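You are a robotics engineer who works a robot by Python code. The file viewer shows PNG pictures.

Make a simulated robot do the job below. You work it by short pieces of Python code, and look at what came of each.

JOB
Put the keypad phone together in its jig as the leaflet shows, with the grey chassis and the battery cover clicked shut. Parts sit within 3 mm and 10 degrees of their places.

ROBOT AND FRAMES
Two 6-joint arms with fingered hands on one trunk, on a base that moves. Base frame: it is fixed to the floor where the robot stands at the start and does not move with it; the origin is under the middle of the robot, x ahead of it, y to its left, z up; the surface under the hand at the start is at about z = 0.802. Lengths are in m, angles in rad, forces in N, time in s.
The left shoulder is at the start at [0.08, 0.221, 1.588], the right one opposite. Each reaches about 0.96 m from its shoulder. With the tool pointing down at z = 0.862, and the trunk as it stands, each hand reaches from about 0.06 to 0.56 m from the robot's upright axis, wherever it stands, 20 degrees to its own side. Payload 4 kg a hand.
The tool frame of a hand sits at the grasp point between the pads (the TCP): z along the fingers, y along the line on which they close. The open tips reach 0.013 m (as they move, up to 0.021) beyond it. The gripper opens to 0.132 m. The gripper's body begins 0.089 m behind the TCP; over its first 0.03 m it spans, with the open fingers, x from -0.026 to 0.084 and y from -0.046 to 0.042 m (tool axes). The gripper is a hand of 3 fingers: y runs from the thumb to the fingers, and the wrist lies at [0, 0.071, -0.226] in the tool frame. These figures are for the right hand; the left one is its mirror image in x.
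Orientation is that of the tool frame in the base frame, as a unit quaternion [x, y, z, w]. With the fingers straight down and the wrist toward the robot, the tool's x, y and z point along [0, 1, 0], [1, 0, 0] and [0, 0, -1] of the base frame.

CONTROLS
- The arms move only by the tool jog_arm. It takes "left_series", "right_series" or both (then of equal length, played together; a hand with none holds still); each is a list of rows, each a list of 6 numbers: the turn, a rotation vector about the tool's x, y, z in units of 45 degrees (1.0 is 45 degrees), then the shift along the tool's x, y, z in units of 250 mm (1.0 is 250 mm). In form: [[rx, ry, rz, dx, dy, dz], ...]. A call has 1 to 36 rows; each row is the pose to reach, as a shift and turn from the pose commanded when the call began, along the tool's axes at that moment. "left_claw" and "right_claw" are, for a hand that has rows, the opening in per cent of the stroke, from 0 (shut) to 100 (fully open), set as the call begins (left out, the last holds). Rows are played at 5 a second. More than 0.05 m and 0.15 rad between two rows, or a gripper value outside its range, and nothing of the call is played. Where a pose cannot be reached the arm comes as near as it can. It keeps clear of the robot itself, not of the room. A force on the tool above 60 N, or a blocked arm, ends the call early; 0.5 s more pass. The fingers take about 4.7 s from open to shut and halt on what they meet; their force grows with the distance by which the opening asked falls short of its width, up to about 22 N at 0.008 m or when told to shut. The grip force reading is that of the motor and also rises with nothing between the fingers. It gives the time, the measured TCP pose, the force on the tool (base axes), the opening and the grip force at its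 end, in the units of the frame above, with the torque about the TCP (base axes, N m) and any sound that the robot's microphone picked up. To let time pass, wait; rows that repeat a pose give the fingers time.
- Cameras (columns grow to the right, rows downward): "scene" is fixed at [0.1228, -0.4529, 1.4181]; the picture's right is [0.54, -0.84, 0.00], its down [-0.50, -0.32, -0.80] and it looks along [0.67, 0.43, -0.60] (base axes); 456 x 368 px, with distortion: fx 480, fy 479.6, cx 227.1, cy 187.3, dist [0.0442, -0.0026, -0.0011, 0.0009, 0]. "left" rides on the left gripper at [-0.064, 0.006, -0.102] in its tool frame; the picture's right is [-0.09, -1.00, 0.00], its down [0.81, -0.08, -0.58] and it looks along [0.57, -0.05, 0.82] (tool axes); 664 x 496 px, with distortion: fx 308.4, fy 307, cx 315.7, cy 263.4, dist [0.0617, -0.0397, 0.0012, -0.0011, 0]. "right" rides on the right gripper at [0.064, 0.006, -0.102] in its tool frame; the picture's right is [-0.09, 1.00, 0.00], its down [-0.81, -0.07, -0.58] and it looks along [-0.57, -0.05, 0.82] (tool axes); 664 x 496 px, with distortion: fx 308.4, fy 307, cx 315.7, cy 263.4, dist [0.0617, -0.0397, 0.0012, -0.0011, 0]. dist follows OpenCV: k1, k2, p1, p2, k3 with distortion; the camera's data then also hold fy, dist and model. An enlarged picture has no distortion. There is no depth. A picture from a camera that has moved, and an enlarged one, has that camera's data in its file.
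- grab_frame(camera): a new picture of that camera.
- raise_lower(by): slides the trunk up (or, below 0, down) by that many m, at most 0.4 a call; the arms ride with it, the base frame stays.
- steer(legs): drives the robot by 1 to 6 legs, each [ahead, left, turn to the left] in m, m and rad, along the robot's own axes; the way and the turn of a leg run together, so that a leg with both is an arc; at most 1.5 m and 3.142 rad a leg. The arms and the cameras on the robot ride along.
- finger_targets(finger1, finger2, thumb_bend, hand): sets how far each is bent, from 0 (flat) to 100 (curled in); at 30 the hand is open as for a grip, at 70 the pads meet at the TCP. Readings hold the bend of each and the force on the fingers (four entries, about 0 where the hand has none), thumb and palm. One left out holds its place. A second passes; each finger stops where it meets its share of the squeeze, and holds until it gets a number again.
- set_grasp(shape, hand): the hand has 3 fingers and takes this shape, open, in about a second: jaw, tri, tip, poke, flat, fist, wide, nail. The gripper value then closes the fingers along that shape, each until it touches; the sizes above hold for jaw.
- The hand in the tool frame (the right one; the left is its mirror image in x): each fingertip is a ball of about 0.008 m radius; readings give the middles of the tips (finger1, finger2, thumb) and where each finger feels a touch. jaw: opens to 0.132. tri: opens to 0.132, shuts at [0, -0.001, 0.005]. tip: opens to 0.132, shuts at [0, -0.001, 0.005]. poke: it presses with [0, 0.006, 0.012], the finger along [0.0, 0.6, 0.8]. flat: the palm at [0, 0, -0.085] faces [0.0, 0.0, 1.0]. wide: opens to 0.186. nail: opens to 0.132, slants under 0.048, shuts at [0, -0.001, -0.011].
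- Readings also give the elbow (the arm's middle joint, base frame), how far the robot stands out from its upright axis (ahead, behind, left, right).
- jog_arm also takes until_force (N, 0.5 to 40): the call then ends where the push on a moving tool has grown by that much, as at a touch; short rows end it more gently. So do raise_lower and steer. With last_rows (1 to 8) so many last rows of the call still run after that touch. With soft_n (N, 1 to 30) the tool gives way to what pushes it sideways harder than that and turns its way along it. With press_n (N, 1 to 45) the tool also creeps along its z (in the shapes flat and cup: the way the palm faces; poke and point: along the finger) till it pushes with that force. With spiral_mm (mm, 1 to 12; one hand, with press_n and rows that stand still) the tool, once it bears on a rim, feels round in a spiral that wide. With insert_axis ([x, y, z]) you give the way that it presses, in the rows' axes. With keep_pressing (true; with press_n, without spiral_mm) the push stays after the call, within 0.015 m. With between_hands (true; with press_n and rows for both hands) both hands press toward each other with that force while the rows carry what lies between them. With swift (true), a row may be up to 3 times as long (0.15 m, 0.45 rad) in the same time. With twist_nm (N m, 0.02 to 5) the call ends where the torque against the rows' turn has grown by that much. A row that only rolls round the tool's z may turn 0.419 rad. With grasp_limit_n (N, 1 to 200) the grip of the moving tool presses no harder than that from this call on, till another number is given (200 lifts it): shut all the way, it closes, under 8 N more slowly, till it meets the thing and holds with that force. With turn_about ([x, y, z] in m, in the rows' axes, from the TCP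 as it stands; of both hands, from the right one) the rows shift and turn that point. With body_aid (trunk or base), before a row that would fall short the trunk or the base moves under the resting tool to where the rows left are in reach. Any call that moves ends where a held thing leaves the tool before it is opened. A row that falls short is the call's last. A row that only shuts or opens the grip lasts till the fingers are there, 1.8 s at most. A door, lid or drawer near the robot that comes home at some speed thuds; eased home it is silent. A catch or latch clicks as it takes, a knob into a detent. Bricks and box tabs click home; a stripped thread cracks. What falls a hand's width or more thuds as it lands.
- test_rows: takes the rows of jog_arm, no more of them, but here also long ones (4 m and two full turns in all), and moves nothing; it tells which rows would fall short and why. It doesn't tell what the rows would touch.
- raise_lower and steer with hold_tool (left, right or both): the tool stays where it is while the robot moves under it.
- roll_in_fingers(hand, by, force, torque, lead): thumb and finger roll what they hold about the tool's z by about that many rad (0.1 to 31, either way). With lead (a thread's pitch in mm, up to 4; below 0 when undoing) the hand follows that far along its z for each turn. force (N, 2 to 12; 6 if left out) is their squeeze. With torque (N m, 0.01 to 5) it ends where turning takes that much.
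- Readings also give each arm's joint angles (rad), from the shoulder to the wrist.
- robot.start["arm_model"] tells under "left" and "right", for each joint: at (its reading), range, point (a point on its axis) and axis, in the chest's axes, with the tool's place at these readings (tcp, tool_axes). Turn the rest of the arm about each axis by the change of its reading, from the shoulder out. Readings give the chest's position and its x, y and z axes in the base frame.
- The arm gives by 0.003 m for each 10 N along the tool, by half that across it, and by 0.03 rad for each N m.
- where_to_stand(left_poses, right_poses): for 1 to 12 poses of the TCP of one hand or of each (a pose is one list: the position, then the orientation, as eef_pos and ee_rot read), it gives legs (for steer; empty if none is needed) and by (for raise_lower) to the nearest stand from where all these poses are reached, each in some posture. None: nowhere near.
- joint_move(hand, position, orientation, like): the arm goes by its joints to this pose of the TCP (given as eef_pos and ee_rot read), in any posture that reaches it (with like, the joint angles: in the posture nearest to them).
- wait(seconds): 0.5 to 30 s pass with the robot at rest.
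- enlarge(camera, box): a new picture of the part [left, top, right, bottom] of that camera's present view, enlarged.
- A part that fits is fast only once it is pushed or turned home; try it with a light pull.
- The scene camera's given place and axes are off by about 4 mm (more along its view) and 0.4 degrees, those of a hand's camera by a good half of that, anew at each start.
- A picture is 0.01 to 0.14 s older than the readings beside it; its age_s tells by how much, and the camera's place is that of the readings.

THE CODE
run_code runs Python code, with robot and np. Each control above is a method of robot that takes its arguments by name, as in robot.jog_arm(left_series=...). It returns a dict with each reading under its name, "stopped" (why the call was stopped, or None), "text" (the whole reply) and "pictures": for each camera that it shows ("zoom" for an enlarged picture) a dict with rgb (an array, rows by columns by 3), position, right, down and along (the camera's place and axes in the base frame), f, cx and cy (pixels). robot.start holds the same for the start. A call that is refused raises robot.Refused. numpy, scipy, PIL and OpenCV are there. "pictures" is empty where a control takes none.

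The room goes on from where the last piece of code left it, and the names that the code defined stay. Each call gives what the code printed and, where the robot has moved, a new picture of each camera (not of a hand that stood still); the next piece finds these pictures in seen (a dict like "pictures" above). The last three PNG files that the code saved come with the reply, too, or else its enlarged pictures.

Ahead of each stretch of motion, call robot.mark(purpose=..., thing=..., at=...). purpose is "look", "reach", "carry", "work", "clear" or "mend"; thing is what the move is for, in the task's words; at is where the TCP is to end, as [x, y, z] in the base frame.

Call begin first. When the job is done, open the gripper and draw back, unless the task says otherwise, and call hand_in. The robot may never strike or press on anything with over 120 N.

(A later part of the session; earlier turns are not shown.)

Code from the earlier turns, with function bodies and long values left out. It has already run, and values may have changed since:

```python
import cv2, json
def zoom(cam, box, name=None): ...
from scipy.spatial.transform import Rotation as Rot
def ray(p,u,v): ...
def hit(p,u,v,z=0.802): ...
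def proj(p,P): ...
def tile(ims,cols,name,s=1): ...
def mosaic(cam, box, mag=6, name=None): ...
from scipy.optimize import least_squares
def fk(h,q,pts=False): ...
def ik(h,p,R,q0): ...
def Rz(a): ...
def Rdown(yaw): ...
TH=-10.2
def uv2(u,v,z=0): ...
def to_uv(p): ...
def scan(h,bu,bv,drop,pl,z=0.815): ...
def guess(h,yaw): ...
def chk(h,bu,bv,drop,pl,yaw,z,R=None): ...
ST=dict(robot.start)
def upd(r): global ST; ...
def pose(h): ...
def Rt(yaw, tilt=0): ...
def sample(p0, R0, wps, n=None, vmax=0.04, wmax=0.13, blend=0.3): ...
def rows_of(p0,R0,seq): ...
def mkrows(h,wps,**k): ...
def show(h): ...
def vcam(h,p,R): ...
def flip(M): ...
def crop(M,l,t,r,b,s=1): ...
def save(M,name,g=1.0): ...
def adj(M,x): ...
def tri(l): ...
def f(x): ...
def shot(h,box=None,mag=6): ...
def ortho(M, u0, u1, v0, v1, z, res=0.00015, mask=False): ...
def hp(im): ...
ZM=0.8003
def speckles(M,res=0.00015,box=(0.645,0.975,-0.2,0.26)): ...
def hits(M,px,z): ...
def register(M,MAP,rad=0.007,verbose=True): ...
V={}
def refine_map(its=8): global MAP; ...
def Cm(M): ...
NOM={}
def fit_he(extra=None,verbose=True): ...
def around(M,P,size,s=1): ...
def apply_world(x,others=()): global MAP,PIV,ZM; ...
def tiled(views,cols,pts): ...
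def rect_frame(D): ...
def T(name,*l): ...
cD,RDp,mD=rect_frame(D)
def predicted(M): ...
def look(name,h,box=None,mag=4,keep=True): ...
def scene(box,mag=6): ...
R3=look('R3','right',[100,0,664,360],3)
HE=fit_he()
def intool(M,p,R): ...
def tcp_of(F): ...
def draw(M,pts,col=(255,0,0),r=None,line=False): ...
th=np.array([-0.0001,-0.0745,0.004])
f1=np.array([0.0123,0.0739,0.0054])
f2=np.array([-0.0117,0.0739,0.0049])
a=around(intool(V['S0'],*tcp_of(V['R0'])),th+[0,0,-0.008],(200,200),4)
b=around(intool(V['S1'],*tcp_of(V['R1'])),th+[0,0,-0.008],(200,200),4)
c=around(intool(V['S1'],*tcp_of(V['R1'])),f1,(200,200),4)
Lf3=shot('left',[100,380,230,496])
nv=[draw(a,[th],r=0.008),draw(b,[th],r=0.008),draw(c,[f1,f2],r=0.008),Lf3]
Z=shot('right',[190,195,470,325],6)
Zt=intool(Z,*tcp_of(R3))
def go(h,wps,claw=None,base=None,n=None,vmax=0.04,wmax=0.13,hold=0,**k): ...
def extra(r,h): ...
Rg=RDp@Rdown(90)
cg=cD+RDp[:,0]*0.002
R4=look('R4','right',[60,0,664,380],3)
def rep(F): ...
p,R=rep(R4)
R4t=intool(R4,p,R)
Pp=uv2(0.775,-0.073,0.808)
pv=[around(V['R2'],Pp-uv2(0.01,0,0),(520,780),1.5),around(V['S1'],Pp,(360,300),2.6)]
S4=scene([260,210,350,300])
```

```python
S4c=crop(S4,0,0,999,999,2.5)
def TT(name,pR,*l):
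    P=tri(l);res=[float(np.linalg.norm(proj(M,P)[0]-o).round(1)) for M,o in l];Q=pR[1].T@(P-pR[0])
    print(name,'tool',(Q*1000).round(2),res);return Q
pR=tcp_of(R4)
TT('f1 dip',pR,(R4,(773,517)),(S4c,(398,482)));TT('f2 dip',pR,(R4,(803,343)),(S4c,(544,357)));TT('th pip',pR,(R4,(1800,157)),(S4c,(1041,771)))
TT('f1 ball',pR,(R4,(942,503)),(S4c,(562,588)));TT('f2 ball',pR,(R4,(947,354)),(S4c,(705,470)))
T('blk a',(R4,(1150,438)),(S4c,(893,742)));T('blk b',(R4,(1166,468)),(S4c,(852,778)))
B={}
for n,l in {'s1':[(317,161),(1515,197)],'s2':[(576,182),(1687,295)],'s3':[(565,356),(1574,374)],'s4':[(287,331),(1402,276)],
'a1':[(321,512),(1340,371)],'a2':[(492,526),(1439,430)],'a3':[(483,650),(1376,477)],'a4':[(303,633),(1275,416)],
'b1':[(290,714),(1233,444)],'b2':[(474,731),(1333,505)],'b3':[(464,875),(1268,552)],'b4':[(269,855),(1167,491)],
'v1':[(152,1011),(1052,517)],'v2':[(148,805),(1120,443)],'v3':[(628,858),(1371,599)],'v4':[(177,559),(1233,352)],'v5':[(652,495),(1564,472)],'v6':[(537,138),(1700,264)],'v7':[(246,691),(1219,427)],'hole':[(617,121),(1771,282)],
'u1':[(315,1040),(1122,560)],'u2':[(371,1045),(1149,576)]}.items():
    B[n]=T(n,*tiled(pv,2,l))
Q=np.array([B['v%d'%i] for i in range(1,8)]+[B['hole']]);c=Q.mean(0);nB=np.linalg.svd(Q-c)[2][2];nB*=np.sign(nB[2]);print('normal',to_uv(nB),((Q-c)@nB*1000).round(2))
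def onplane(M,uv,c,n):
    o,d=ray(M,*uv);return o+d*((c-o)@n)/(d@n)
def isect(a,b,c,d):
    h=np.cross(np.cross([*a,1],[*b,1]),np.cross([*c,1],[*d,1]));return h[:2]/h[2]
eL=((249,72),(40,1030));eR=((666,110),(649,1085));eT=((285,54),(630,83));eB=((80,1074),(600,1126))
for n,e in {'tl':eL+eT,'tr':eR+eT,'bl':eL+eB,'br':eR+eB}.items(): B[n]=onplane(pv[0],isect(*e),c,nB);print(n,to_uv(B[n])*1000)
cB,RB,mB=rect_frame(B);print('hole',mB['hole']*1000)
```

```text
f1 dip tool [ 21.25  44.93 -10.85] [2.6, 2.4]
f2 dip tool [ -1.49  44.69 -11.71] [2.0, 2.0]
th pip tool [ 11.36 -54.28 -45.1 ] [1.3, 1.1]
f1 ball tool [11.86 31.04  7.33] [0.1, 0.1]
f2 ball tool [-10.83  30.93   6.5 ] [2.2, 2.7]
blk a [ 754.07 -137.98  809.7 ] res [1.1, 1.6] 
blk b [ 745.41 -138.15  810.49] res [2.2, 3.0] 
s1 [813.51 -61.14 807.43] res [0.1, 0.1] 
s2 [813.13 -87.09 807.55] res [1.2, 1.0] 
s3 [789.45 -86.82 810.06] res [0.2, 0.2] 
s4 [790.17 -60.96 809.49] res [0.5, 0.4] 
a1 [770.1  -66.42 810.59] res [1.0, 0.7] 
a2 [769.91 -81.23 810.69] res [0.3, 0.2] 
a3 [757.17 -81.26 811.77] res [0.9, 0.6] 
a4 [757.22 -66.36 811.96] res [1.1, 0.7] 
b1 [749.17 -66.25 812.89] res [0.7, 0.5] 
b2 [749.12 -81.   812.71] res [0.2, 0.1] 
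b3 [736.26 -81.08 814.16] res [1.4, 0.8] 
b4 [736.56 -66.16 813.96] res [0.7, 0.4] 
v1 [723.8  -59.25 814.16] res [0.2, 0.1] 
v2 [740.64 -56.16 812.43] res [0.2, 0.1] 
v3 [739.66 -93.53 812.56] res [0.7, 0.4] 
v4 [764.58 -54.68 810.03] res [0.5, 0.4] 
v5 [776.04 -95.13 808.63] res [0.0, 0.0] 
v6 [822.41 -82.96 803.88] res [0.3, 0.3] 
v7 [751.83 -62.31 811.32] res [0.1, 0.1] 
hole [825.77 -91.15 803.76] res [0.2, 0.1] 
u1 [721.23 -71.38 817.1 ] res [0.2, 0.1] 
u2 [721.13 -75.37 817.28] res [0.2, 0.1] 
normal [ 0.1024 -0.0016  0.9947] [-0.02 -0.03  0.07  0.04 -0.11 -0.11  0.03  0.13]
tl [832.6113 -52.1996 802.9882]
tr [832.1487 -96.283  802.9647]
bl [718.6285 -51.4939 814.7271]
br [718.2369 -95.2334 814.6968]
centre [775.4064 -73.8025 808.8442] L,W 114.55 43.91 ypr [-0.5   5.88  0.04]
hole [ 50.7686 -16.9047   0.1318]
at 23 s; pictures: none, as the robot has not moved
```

```python
D2={}
for n,a,b in [('tl',(1223,440),None),('tr',None,(1163,993)),('bl',(1276,713),(652,1013)),('br',(1545,685),(877,1212)),('o1',(1325,616),(788,996)),('o2',(1451,604),(901,1096)),('o3',(1481,690),(820,1159)),('o4',(1347,705),(708,1059)),('l3',(1427,507),(1017,1026)),('l4',(1286,519),(880,908)),('l2',(1413,470),(1061,992))]:
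    if a and b: D2[n]=T(n,(R4,a),(S4c,b))
def fitpose(model,obs,c0,R0,verbose=True):
    # obs: list of (name, view, pixel)
    def f(x):
        R=Rot.from_rotvec(x[3:]).as_matrix()@R0
        return np.concatenate([(proj(M,c0+x[:3]+R@model[n])[0]-o) for n,M,o in obs])
    s=least_squares(f,np.zeros(6),x_scale=[1e-3]*3+[1e-2]*3,loss='soft_l1',f_scale=1.5)
    c=c0+s.x[:3];R=Rot.from_rotvec(s.x[3:]).as_matrix()@R0
    if verbose: print('centre',(to_uv(c)*1000).round(2),'ypr',Rot.from_matrix(Rz(-TH)@R).as_euler('ZYX',degrees=True).round(2),'rms %.1f max %.1f'%(s.fun.std(),abs(s.fun).max()))
    return c,R
ob=[('tl',R4,(1223,440)),('tr',S4c,(1163,993)),('bl',R4,(1276,713)),('bl',S4c,(652,1013)),('br',R4,(1545,685)),('br',S4c,(877,1212)),('o1',R4,(1325,616)),('o1',S4c,(788,996)),('o2',R4,(1451,604)),('o2',S4c,(901,1096)),('l3',R4,(1427,507)),('l3',S4c,(1017,1026)),('l4',R4,(1286,519)),('l4',S4c,(880,908))]
cD2,RD2=fitpose(mD,ob,cD,RDp)
fitpose(mD,[('tl',R3,(1246,438)),('tr',R3,(1458,474)),('bl',R3,(1160,646)),('br',R3,(1431,709)),('o1',R3,(1246,588)),('o2',R3,(1372,616)),('l3',R3,(1402,534)),('l4',R3,(1261,507))],cD,RDp)
S5=scene([225,135,400,305]);save(S5,'s5.png')
```

```text
bl [ 704.19 -140.02  804.35] res [0.7, 0.7] 
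br [ 697.24 -175.39  804.16] res [0.3, 0.3] 
o1 [ 714.07 -151.25  807.54] res [0.4, 0.5] 
o2 [ 710.73 -168.94  807.11] res [0.3, 0.4] 
o3 [ 698.82 -166.66  804.8 ] res [0.1, 0.1] 
o4 [ 702.17 -149.03  805.02] res [0.3, 0.3] 
l3 [ 726.19 -173.61  809.61] res [0.7, 1.0] 
l4 [ 730.37 -152.23  809.96] res [0.6, 0.8] 
l2 [ 732.96 -174.84  810.74] res [0.6, 0.8] 
centre [ 722.14 -161.81  808.47] ypr [-10.77  -9.78   1.44] rms 1.3 max 3.8
centre [ 722.88 -161.87  807.98] ypr [-10.35  -9.72   1.68] rms 0.9 max 1.5
at 23 s; pictures: s5.png
```

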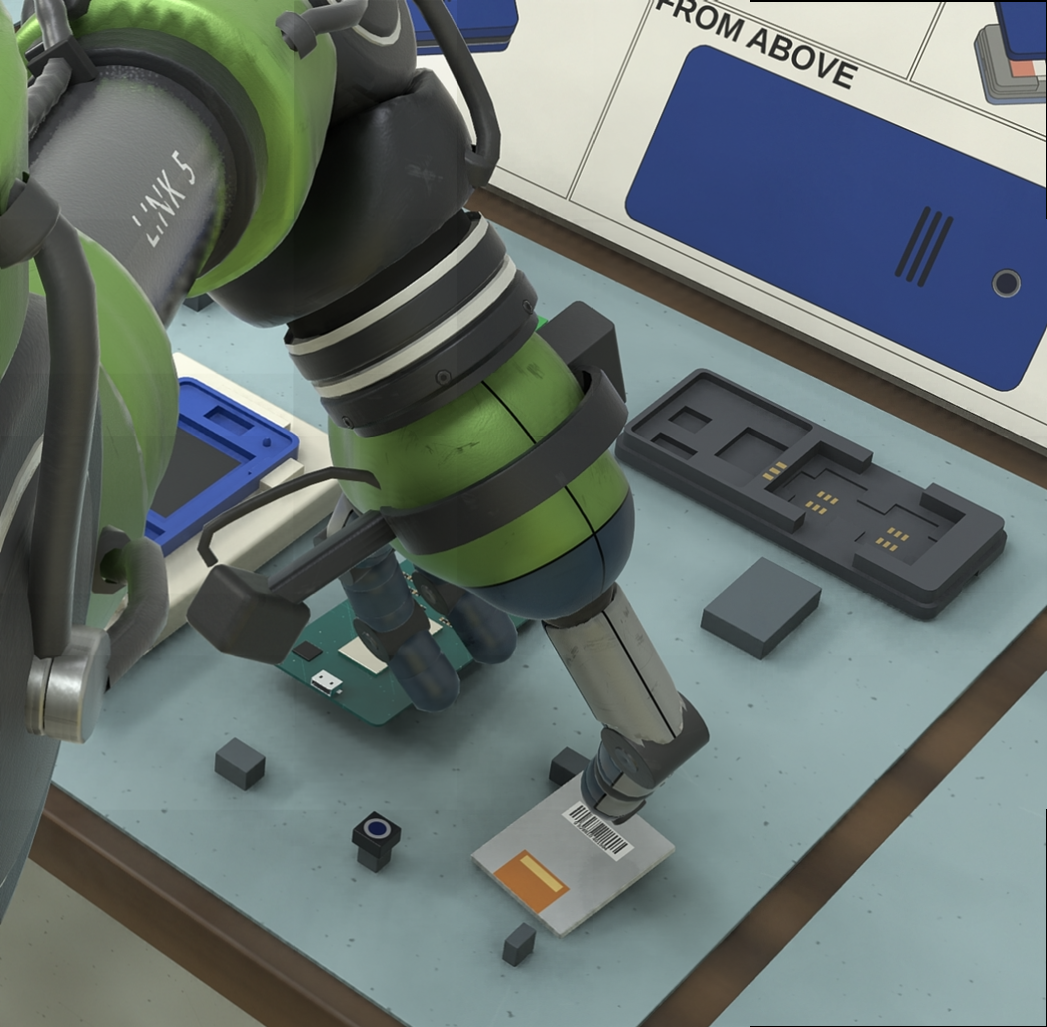

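```python
def Rp(yaw,pitch=0,roll=0): return Rz(TH)@Rot.from_euler('ZYX',[yaw,pitch,roll],degrees=True).as_matrix()
CMD={'right':(cg+RDp[:,2]*0.028,Rg)}
Rg=Rp(-10.6,-5,1.5)@Rdown(90)
ball=uv2(0.7223,-0.1618,0)+Rp(-10.6)@np.array([-0.002,0,0]);ball[2]=ZM+0.0091
pg=ball-Rg@np.array([0,0,0.005]);print(to_uv(pg))
robot.mark(purpose='reach',thing='display',at=pg.tolist())
go('right',[(pg+[0,0,0.015],Rg)],claw=0.043,base=tcp_of(R4),n=7)
R5=look('R5','right',[60,0,664,380],3);p,R=rep(R5)
def outline(M,model,c,R,col=(255,0,0),ks=('tl','tr','br','bl')): return draw(M,[c+R@model[k] for k in ks],col,line=True)
v=around(R5,cD2,(700,700),2);save(outline(v,mD,cD2,RD2),'v.png')
```

```text
[ 0.7199 -0.1615  0.8161]
right t 25.0 uvz [ 0.7216 -0.1618  0.8306] yaw 79.26 zaxis [ 0.092   0.0075 -0.9957] F [0.1, 0.1, 0.2] T [0.02, 0.04, 0.0] w 0.041 gf 0.1 [0.0, 0.1, 0.1, 0.0, 0.0, 0.1] stopped None
  tips [[0.0123, 0.029, 0.0068], [-0.0125, 0.0282, 0.0057], [-0.0005, -0.031, 0.004]] bend [57.0, 57.0, 57.0] q [-0.283, -0.073, 0.0, 1.477, -0.625, -1.67, -1.026]
reg 119 106 rms px 0.19 [0.7 0.  0.4 0.3 0.5 1.8]
seen tcp [ 721.27 -161.78  831.17] yaw 79.44 zaxis [ 0.0926  0.0087 -0.9957] minus reading [-0.28  0.01  0.57]
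at 25 s; pictures: scene, right, v.png
```

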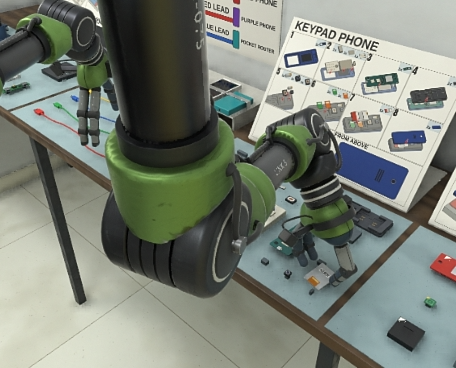

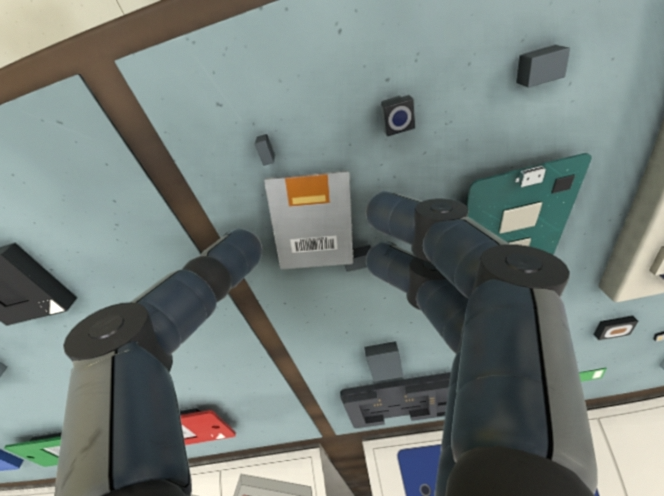

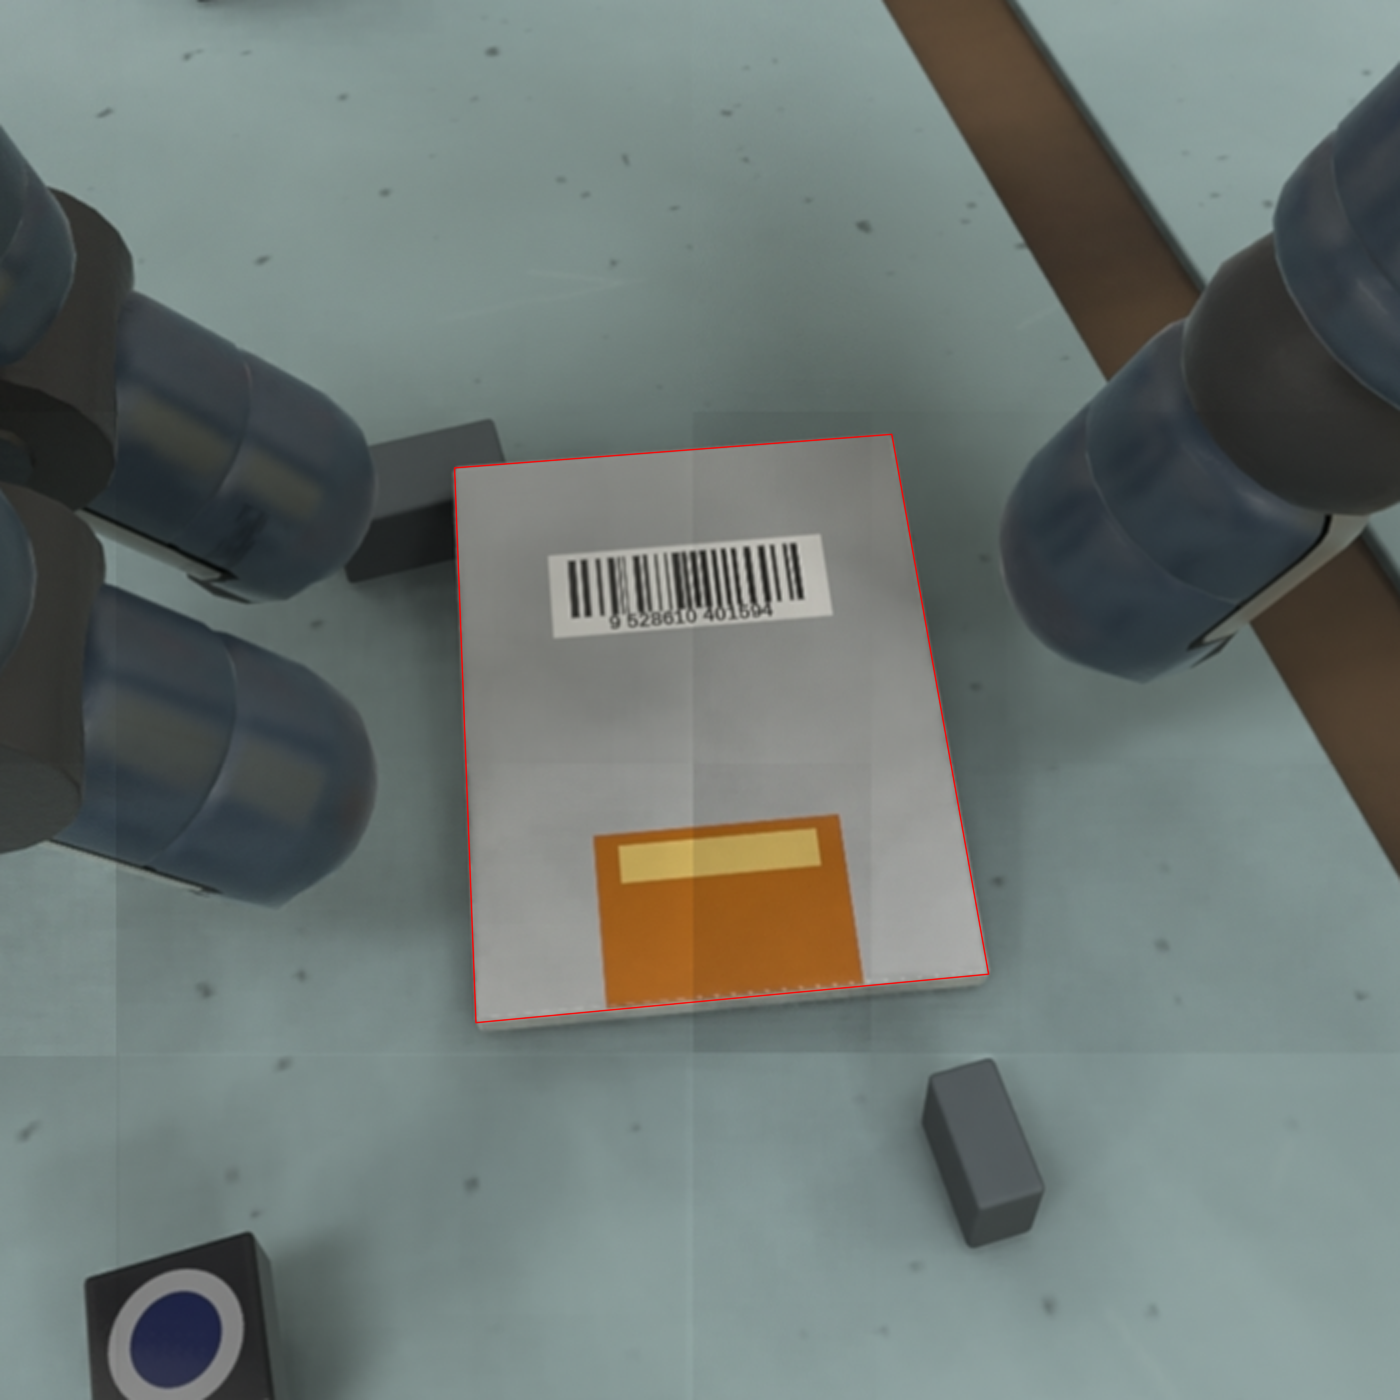

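```python
def descend(h,base,p,R,slow=0.004,over=0.003,step=0.0006,force=1.5,claw=None,axis=np.array([0,0,-1.]),**k):
    p0,R0=base;a=p-axis*slow
    seq=sample(p0,R0,[(a,R)],vmax=0.005) if np.linalg.norm(a-p0)>0.0008 else []
    seq+=[(a+axis*d,R) for d in np.arange(step,slow+over+1e-6,step)]
    kw={h+'_series':rows_of(p0,R0,seq)}
    if claw is not None: kw[h+'_claw']=100*claw/0.132
    r=upd(robot.jog_arm(until_force=force,**kw,**k));show(h);extra(r,h);return r
descend('right',tcp_of(R5),pg,Rg)
R6=look('R6','right',[60,0,664,380],3);p,R=rep(R6)
v=around(R6,cD2,(800,700),1.6);save(outline(v,mD,cD2,RD2),'v.png')
S6=scene([285,235,361,297]);save(outline(crop(S6,0,0,999,999,2.5),mD,cD2,RD2),'s.png',0.7)
```

```text
right t 27.4 uvz [ 0.7192 -0.1611  0.8181] yaw 79.26 zaxis [ 0.09    0.0075 -0.9959] F [0.6, 0.2, 0.1] T [0.01, -0.03, -0.02] w 0.0426 gf 0.1 [0.1, 0.0, 0.0, 0.0, 0.1, 0.0] stopped stopped in row 10 (right hand): the force on the tool changed by as much as was asked; the commanded pose now lies on the row's line, as far along as the tool got
  tips [[0.0123, 0.0289, 0.0048], [-0.0125, 0.0294, 0.0044], [-0.0005, -0.031, 0.004]] bend [57.0, 57.0, 57.0] q [-0.284, -0.066, 0.0, 1.433, -0.623, -1.642, -1.004]
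  ! stopped in row 10 (right hand): the force on the tool changed by as much as was asked; the commanded pose now lies on the row's line, as far along as the tool got
reg 103 89 rms px 0.20 [-0.4 -1.4  0.7  0.3 -0.2  0.4]
seen tcp [ 719.84 -161.3   819.11] yaw 79.47 zaxis [ 0.0912  0.0079 -0.9958] minus reading [ 0.64 -0.21  1.01]
at 27 s; pictures: scene, right, v.png, s.png
```

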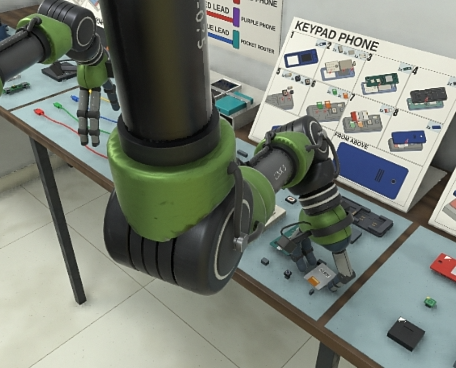

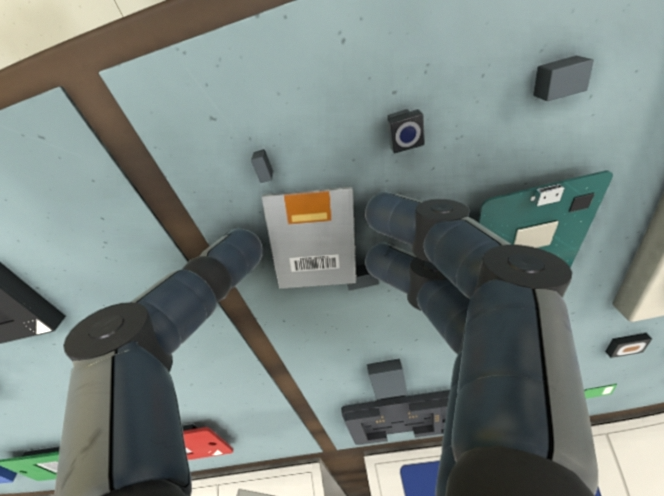

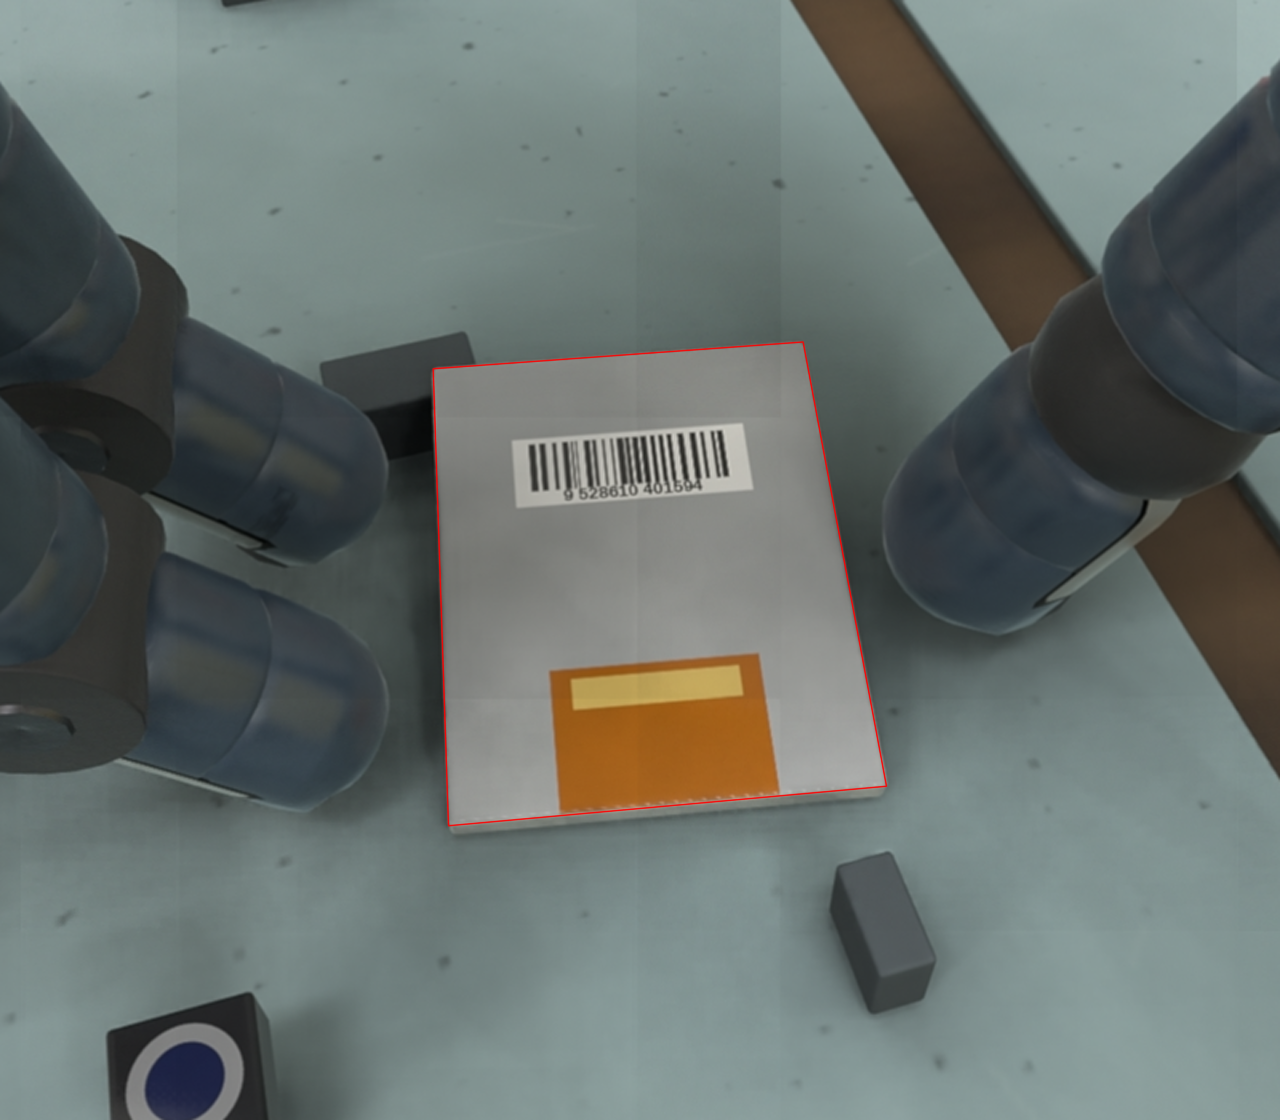

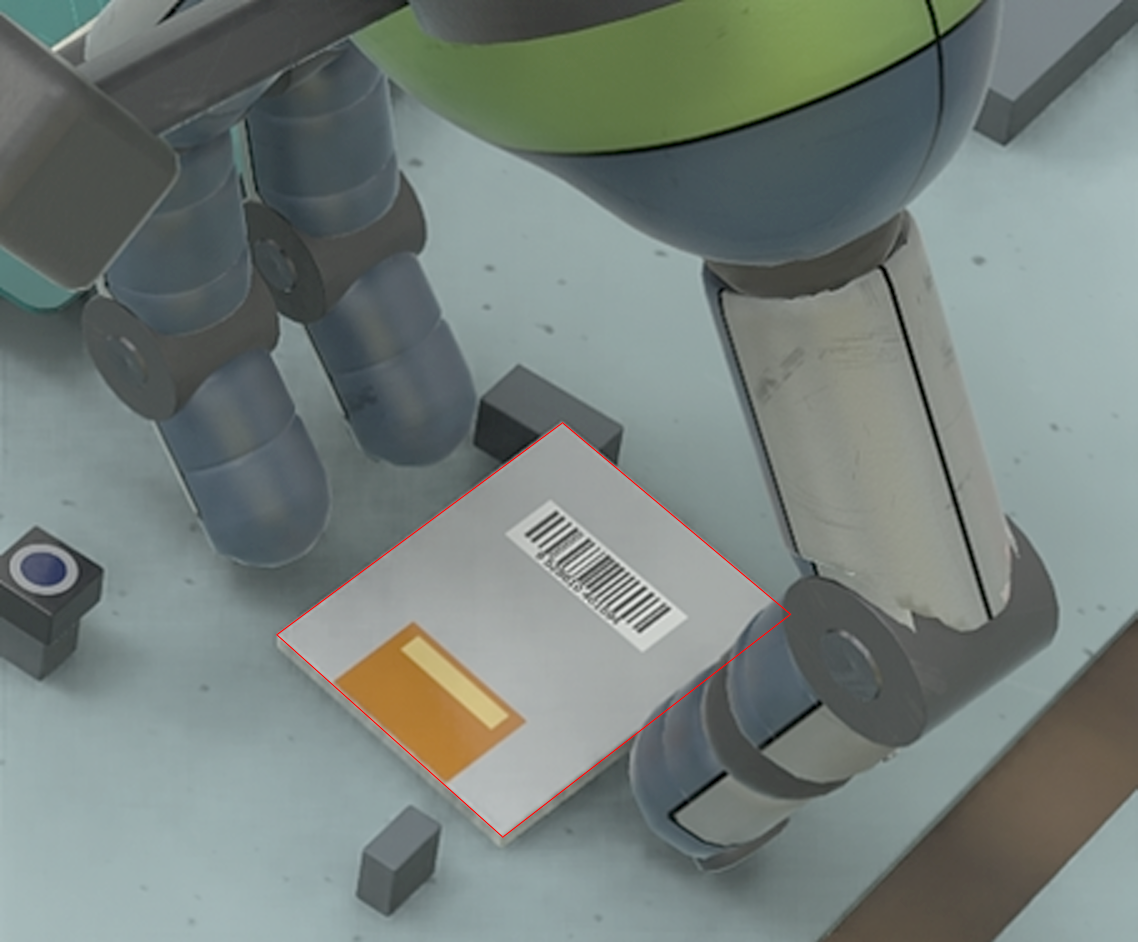

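```python
sc=crop(S6,0,0,999,999,2.5);pR=tcp_of(R6)
for n,a,b in (('f1',(292,712),(267,503)),('f2',(305,478),(413,403)),('th',(985,530),(705,785))):
    T(n,(v,a),(sc,b));TT(n,pR,(v,a),(sc,b))
```

```text
f1 [ 714.52 -130.05  810.88] res [2.9, 2.0] 
f1 tool [11.68 29.54  7.96] [2.9, 2.0]
f2 [ 736.32 -134.66  813.91] res [3.1, 2.4] 
f2 tool [-10.77  29.06   6.89] [3.1, 2.4]
th [ 713.49 -190.42  811.64] res [7.4, 5.8] 
th tool [  1.51 -29.96   6.64] [7.4, 5.8]
at 27 s; pictures: none, as the robot has not moved
```

```python
def grip(h,w,limit=None,n=1,**k):
    a={h+'_series':[[0]*6]*n,h+'_claw':100*w/0.132}
    if limit: a['grasp_limit_n']=limit
    r=upd(robot.jog_arm(**a,**k));show(h);extra(r,h);return r
grip('right',0.031,5,n=5)
R7=look('R7','right',[60,0,664,380],3);p,R=rep(R7)
v=around(R7,cD2,(800,700),1.6);save(outline(v,mD,cD2,RD2),'v.png')
S6=scene([285,235,361,297]);sc=crop(S6,0,0,999,999,2.5);save(outline(sc,mD,cD2,RD2),'s.png',0.7)
```

```text
right t 29.0 uvz [ 0.7187 -0.1608  0.8176] yaw 79.26 zaxis [ 0.09    0.0075 -0.9959] F [-0.1, -0.4, -0.2] T [0.01, 0.06, -0.01] w 0.0315 gf 0.1 [0.0, 0.0, 0.0, 0.1, 0.1, 0.0] stopped None
  tips [[0.0125, 0.0245, 0.0051], [-0.0131, 0.0238, 0.0049], [0.0002, -0.0248, 0.0037]] bend [60.0, 60.0, 60.0] q [-0.286, -0.066, 0.0, 1.431, -0.623, -1.642, -1.002]
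  ! left_mean force: [0.01, -0.1, 0.02]
  ! right_mean force: [0.08, 0.32, 0.42]
reg 102 88 rms px 0.19 [-0.4 -1.4  0.6  0.4 -0.3  0.3]
seen tcp [ 719.43 -161.04  818.61] yaw 79.46 zaxis [ 0.0917  0.008  -0.9958] minus reading [ 0.7  -0.28  1.01]
at 29 s; pictures: scene, right, v.png, s.png
```

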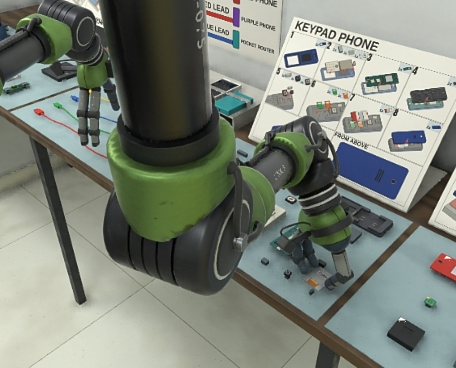

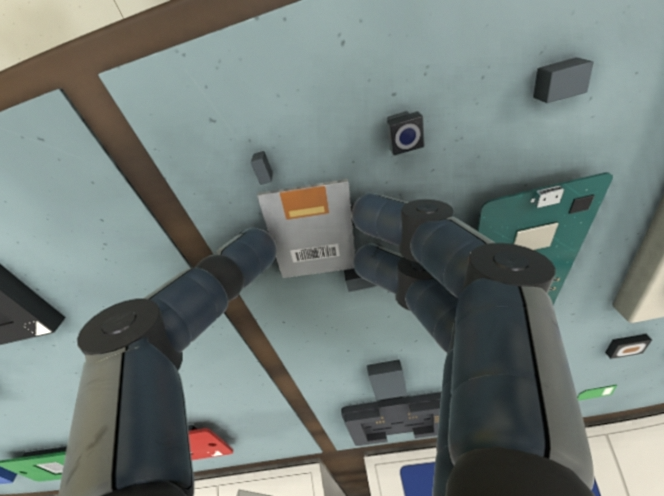

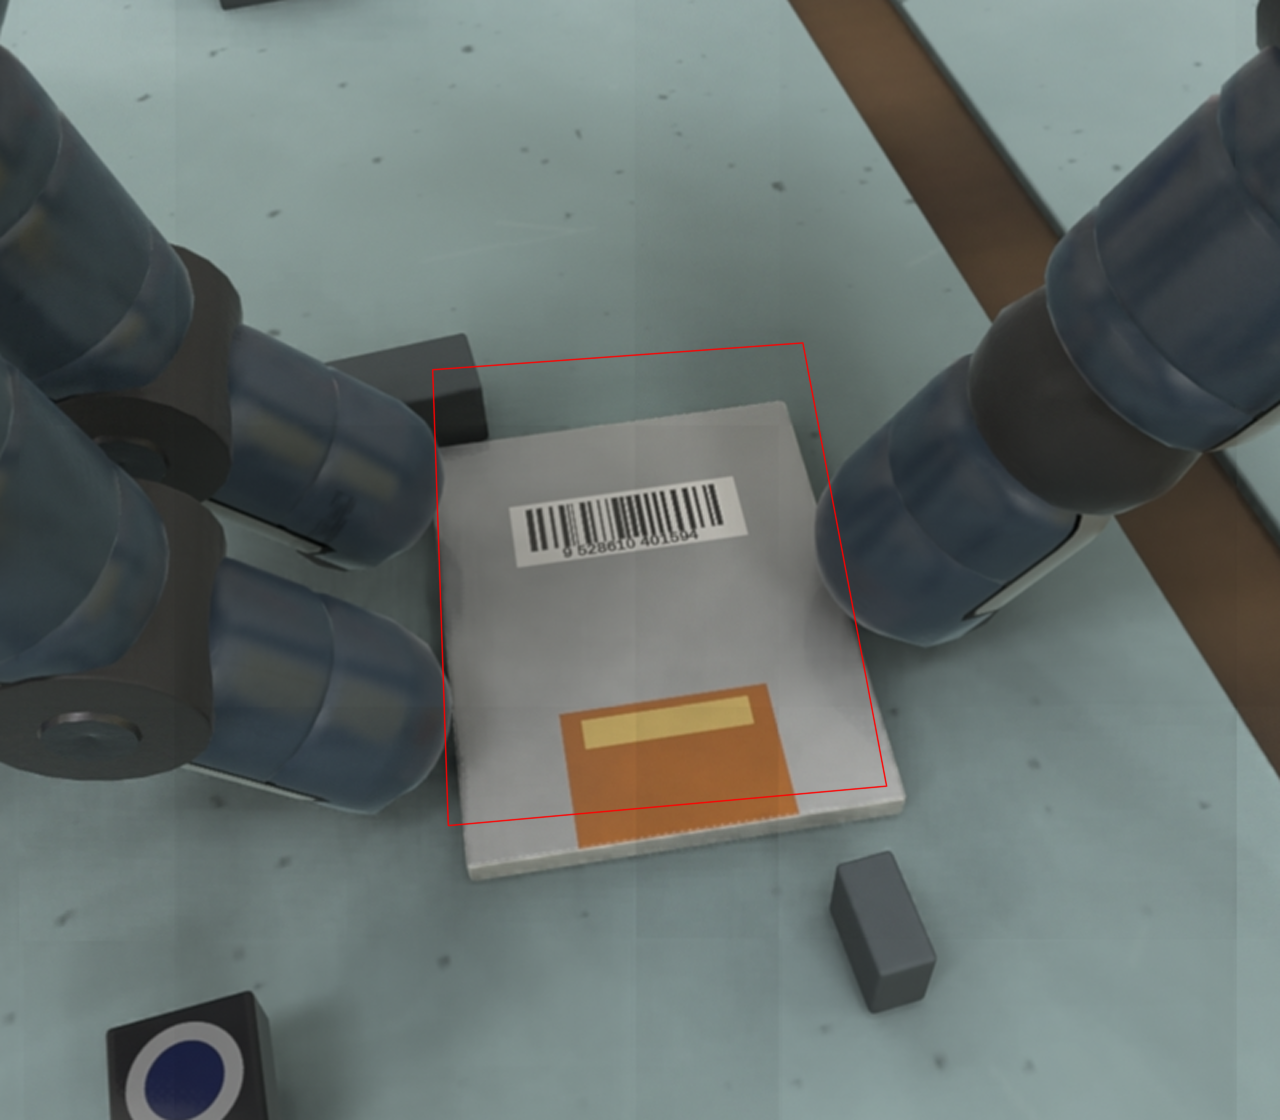

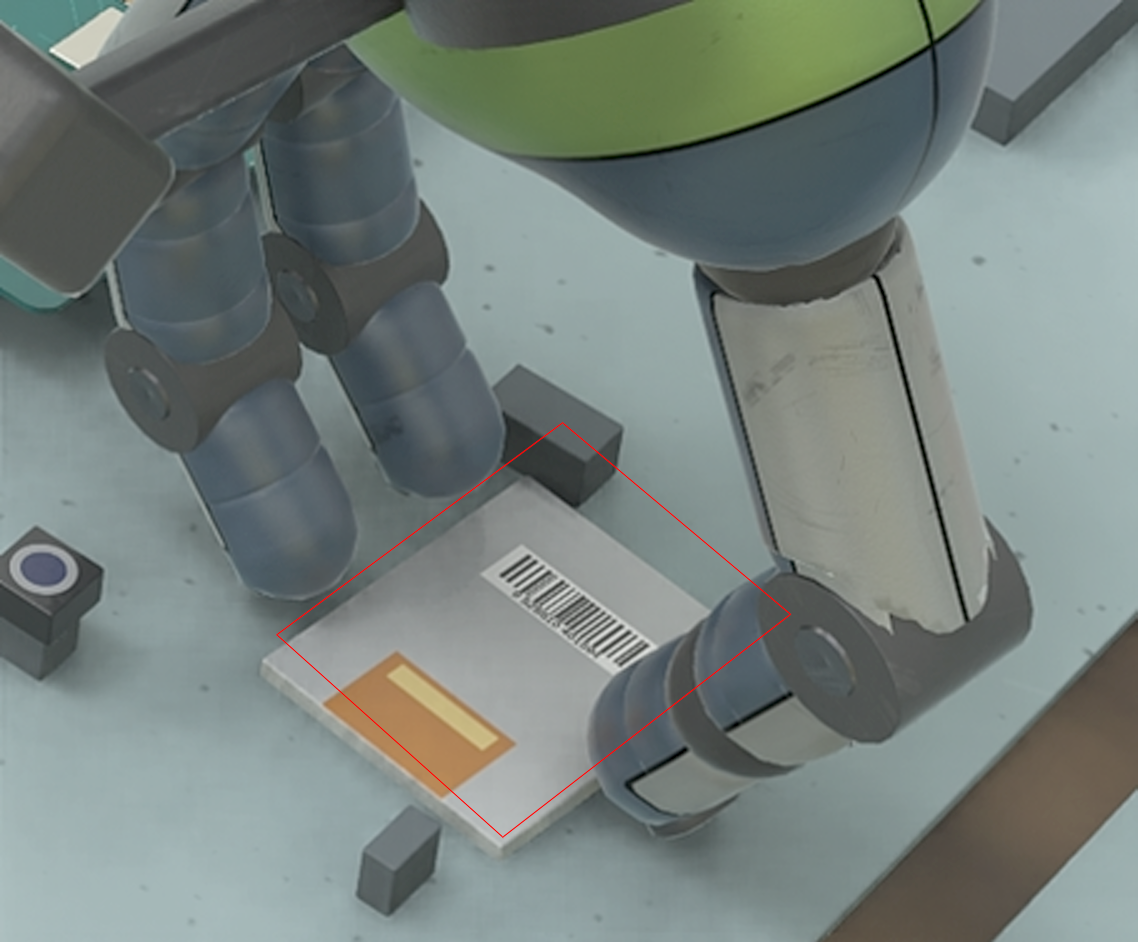

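```python
ob=[('tr',v,(786,400)),('bl',v,(467,865)),('br',v,(906,797)),('o1',v,(559,714)),('o2',v,(767,683)),('l1',v,(509,507)),('l2',v,(734,477)),('l3',v,(748,534)),('l4',v,(516,567)),('bl',sc,(259,661)),('br',sc,(499,847)),('tl',sc,(525,473)),('o1',sc,(396,651)),('o2',sc,(517,743)),('l1',sc,(524,545)),('l4',sc,(481,574))]
cD3,RD3=fitpose(mD,ob,cD2,RD2)
R3t=intool(R3,*tcp_of(R3));ex=np.array([1.,0,0])
for n,px,x in (('dip',(688,423),.02125),('pip',(318,240),.0235),('f1',(912,378),.0118),('f2',(927,220),-.0115),('th',(1425,255),0.001),('thdip',(1577,155),0.001)):
    print(n,(onplane(R3t,px,ex*x,ex)*1000).round(1))
```

```text
centre [ 719.99 -161.34  804.59] ypr [-7.22 -0.04 -0.22] rms 1.2 max 2.7
dip [ 21.3  50.3 -20.3]
pip [ 23.5  60.6 -53.3]
f1 [11.8 31.4 -9.6]
f2 [-11.5  30.9  -9.6]
th [  1.  -30.9 -11. ]
thdip [  1.  -44.  -27.5]
at 29 s; pictures: none, as the robot has not moved
```

```python
Rg=Rp(-7.2)@Rdown(90);pg=cD3.copy();pg[2]=ZM-0.0004
robot.mark(purpose='mend',thing='display',at=pg.tolist())
hov=pg+[0,0,0.039]
go('right',[(hov,Rg)],base=tcp_of(R7),n=4,claw=0.05)
upd(robot.set_grasp(shape='nail',hand='right'))
go('right',[(pg+[0,0,0.022],Rg)],base=(hov,Rg),claw=0.038,n=13)
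R8=look('R8','right',[60,0,664,380],3);p,R=rep(R8)
v=around(R8,cD3+[0,0,0.01],(900,700),1.5);save(outline(v,mD,cD3,RD3),'v.png')
```

```text
right t 30.4 uvz [ 0.7215 -0.1607  0.8402] yaw 82.71 zaxis [-0.0001  0.002  -1.    ] F [0.0, 0.9, 0.8] T [0.0, 0.02, 0.04] w 0.0494 gf 0.0 [0.0, 0.0, 0.0, 0.1, 0.0, 0.0] stopped None
  tips [[0.0127, 0.0329, 0.0042], [-0.0115, 0.0332, 0.0041], [-0.0002, -0.0342, 0.0046]] bend [55.0, 55.0, 55.0] q [-0.278, -0.037, 0.0, 1.464, -0.632, -1.723, -1.148]
right t 36.1 uvz [ 0.721  -0.1605  0.8226] yaw 82.71 zaxis [-0.0001  0.002  -1.    ] F [-0.5, 0.1, -1.2] T [0.02, 0.0, -0.03] w 0.0372 gf 0.1 [0.0, 0.1, 0.1, 0.0, 0.1, 0.0] stopped None
  tips [[0.0118, 0.0274, -0.0098], [-0.0119, 0.0267, -0.0101], [0.0, -0.0287, -0.0119]] bend [63.0, 63.0, 48.0] q [-0.279, -0.023, 0.0, 1.401, -0.628, -1.682, -1.117]
reg 89 79 rms px 0.21 [-0.2  0.2  1.3 -1.6  1.4  0.6]
seen tcp [ 720.4  -160.47  823.92] yaw 82.84 zaxis [ 0.0005  0.0014 -1.    ] minus reading [-0.61 -0.01  1.32]
at 36 s; pictures: scene, right, v.png
```

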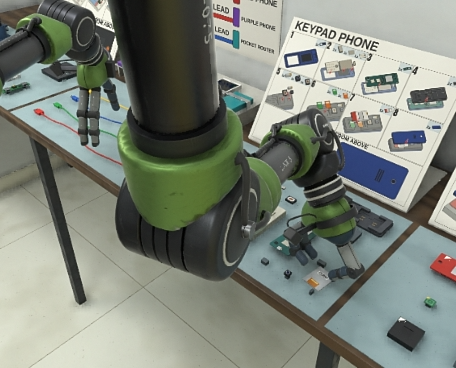

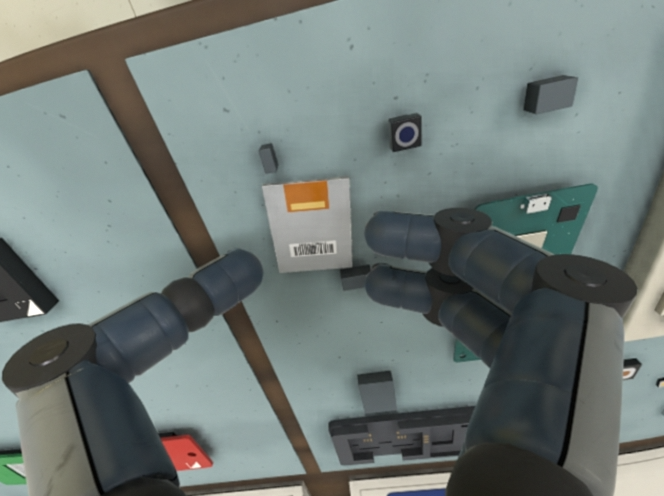

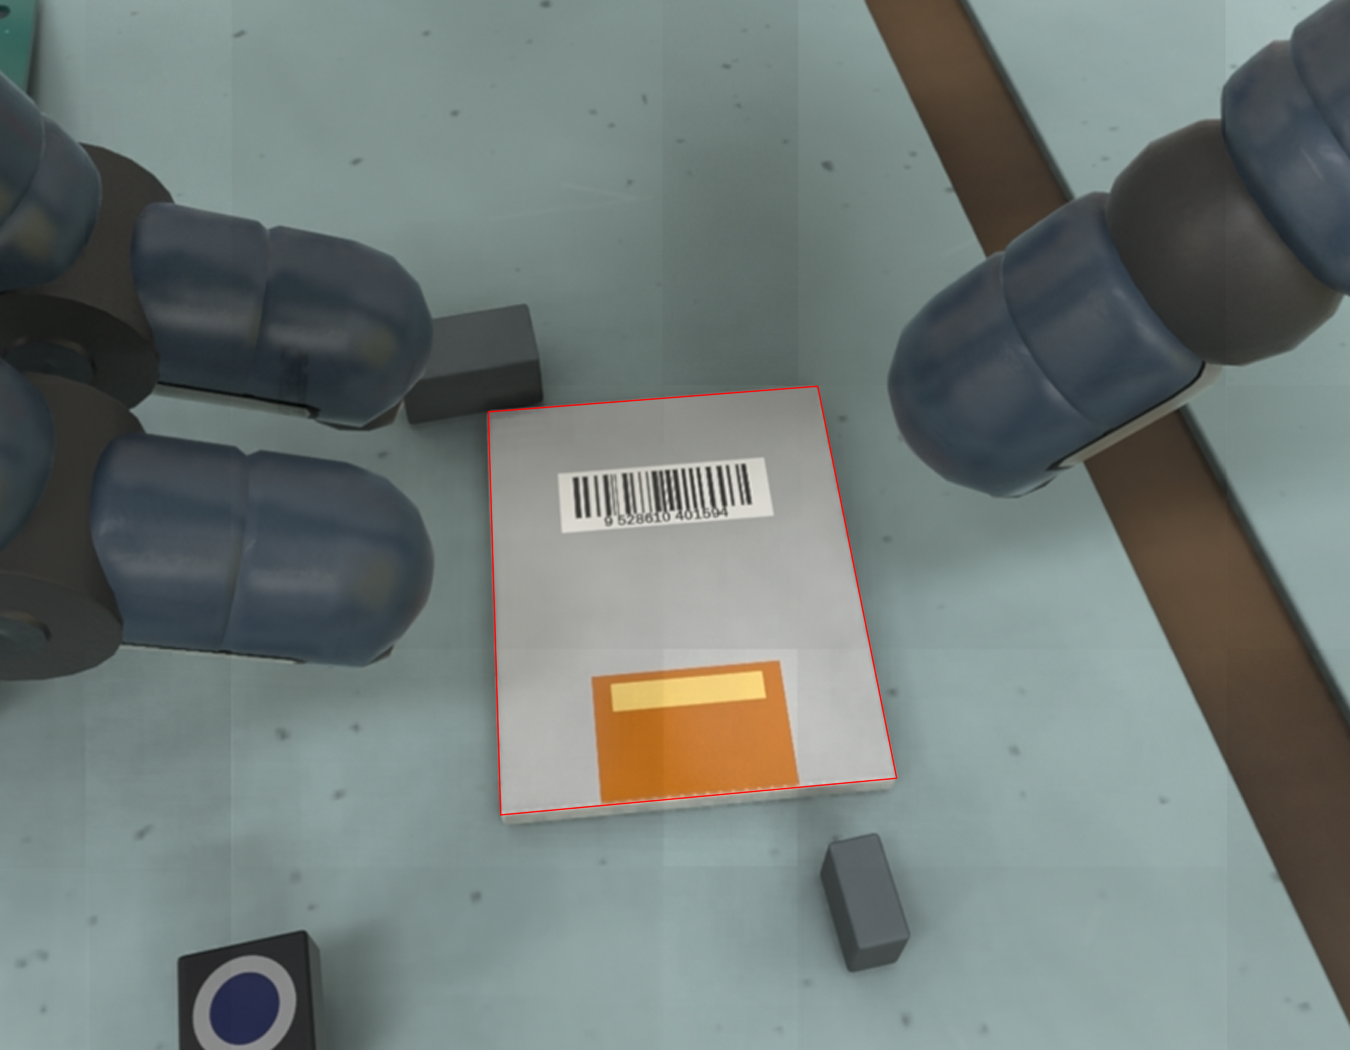

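```python
go('right',[(pg+[0,0,0.004],Rg)],base=tcp_of(R8),n=5)
r=upd(robot.jog_arm(right_series=[[0]*6]*5,press_n=3));show('right');extra(r,'right')
R9=look('R9','right',[60,0,664,380],3);p,R=rep(R9)
v=around(R9,cD3+[0,0,0.005],(900,700),1.5);save(outline(v,mD,cD3,RD3),'v.png',0.7)
S6=scene([275,230,351,292]);sc=crop(S6,0,0,999,999,2.5);save(outline(sc,mD,cD3,RD3),'s.png',0.7)
```

```text
right t 37.5 uvz [ 0.7206 -0.1621  0.806 ] yaw 82.71 zaxis [-0.002  -0.0001 -1.    ] F [0.4, 0.4, 0.0] T [-0.01, 0.02, 0.02] w 0.0372 gf 0.1 [0.1, 0.1, 0.0, 0.0, 0.0, 0.0] stopped None
  tips [[0.0118, 0.0274, -0.0098], [-0.0119, 0.0267, -0.0101], [0.0, -0.0287, -0.0119]] bend [63.0, 63.0, 48.0] q [-0.276, -0.007, 0.0, 1.326, -0.627, -1.637, -1.087]
right t 38.8 uvz [ 0.7209 -0.1614  0.8001] yaw 82.71 zaxis [-0.002  -0.0001 -1.    ] F [0.3, 0.2, 1.3] T [-0.05, 0.0, -0.05] w 0.0372 gf 0.1 [0.0, 0.0, 0.0, 0.1, 1.4, 0.1] stopped None
  tips [[0.0118, 0.0274, -0.0098], [-0.0119, 0.0267, -0.0101], [0.0, -0.0287, -0.0119]] bend [63.0, 63.0, 48.0] q [-0.276, 0.0, 0.0, 1.307, -0.627, -1.625, -1.08]
  ! left_mean force: [-0.14, -0.09, 0.06]
  ! right_mean force: [-0.09, 0.01, 0.02]
  ! right_touch: [-, -, [-0.0013, -0.0269, -0.0005]]
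reg 64 52 rms px 0.24 [-0.2 -0.8  0.1 -0.2  1.1  0.6]
seen tcp [ 720.78 -161.5   801.98] yaw 82.86 zaxis [-0.0017  0.0006 -1.    ] minus reading [-0.1  -0.11  1.88]
at 39 s; pictures: scene, right, v.png, s.png
```

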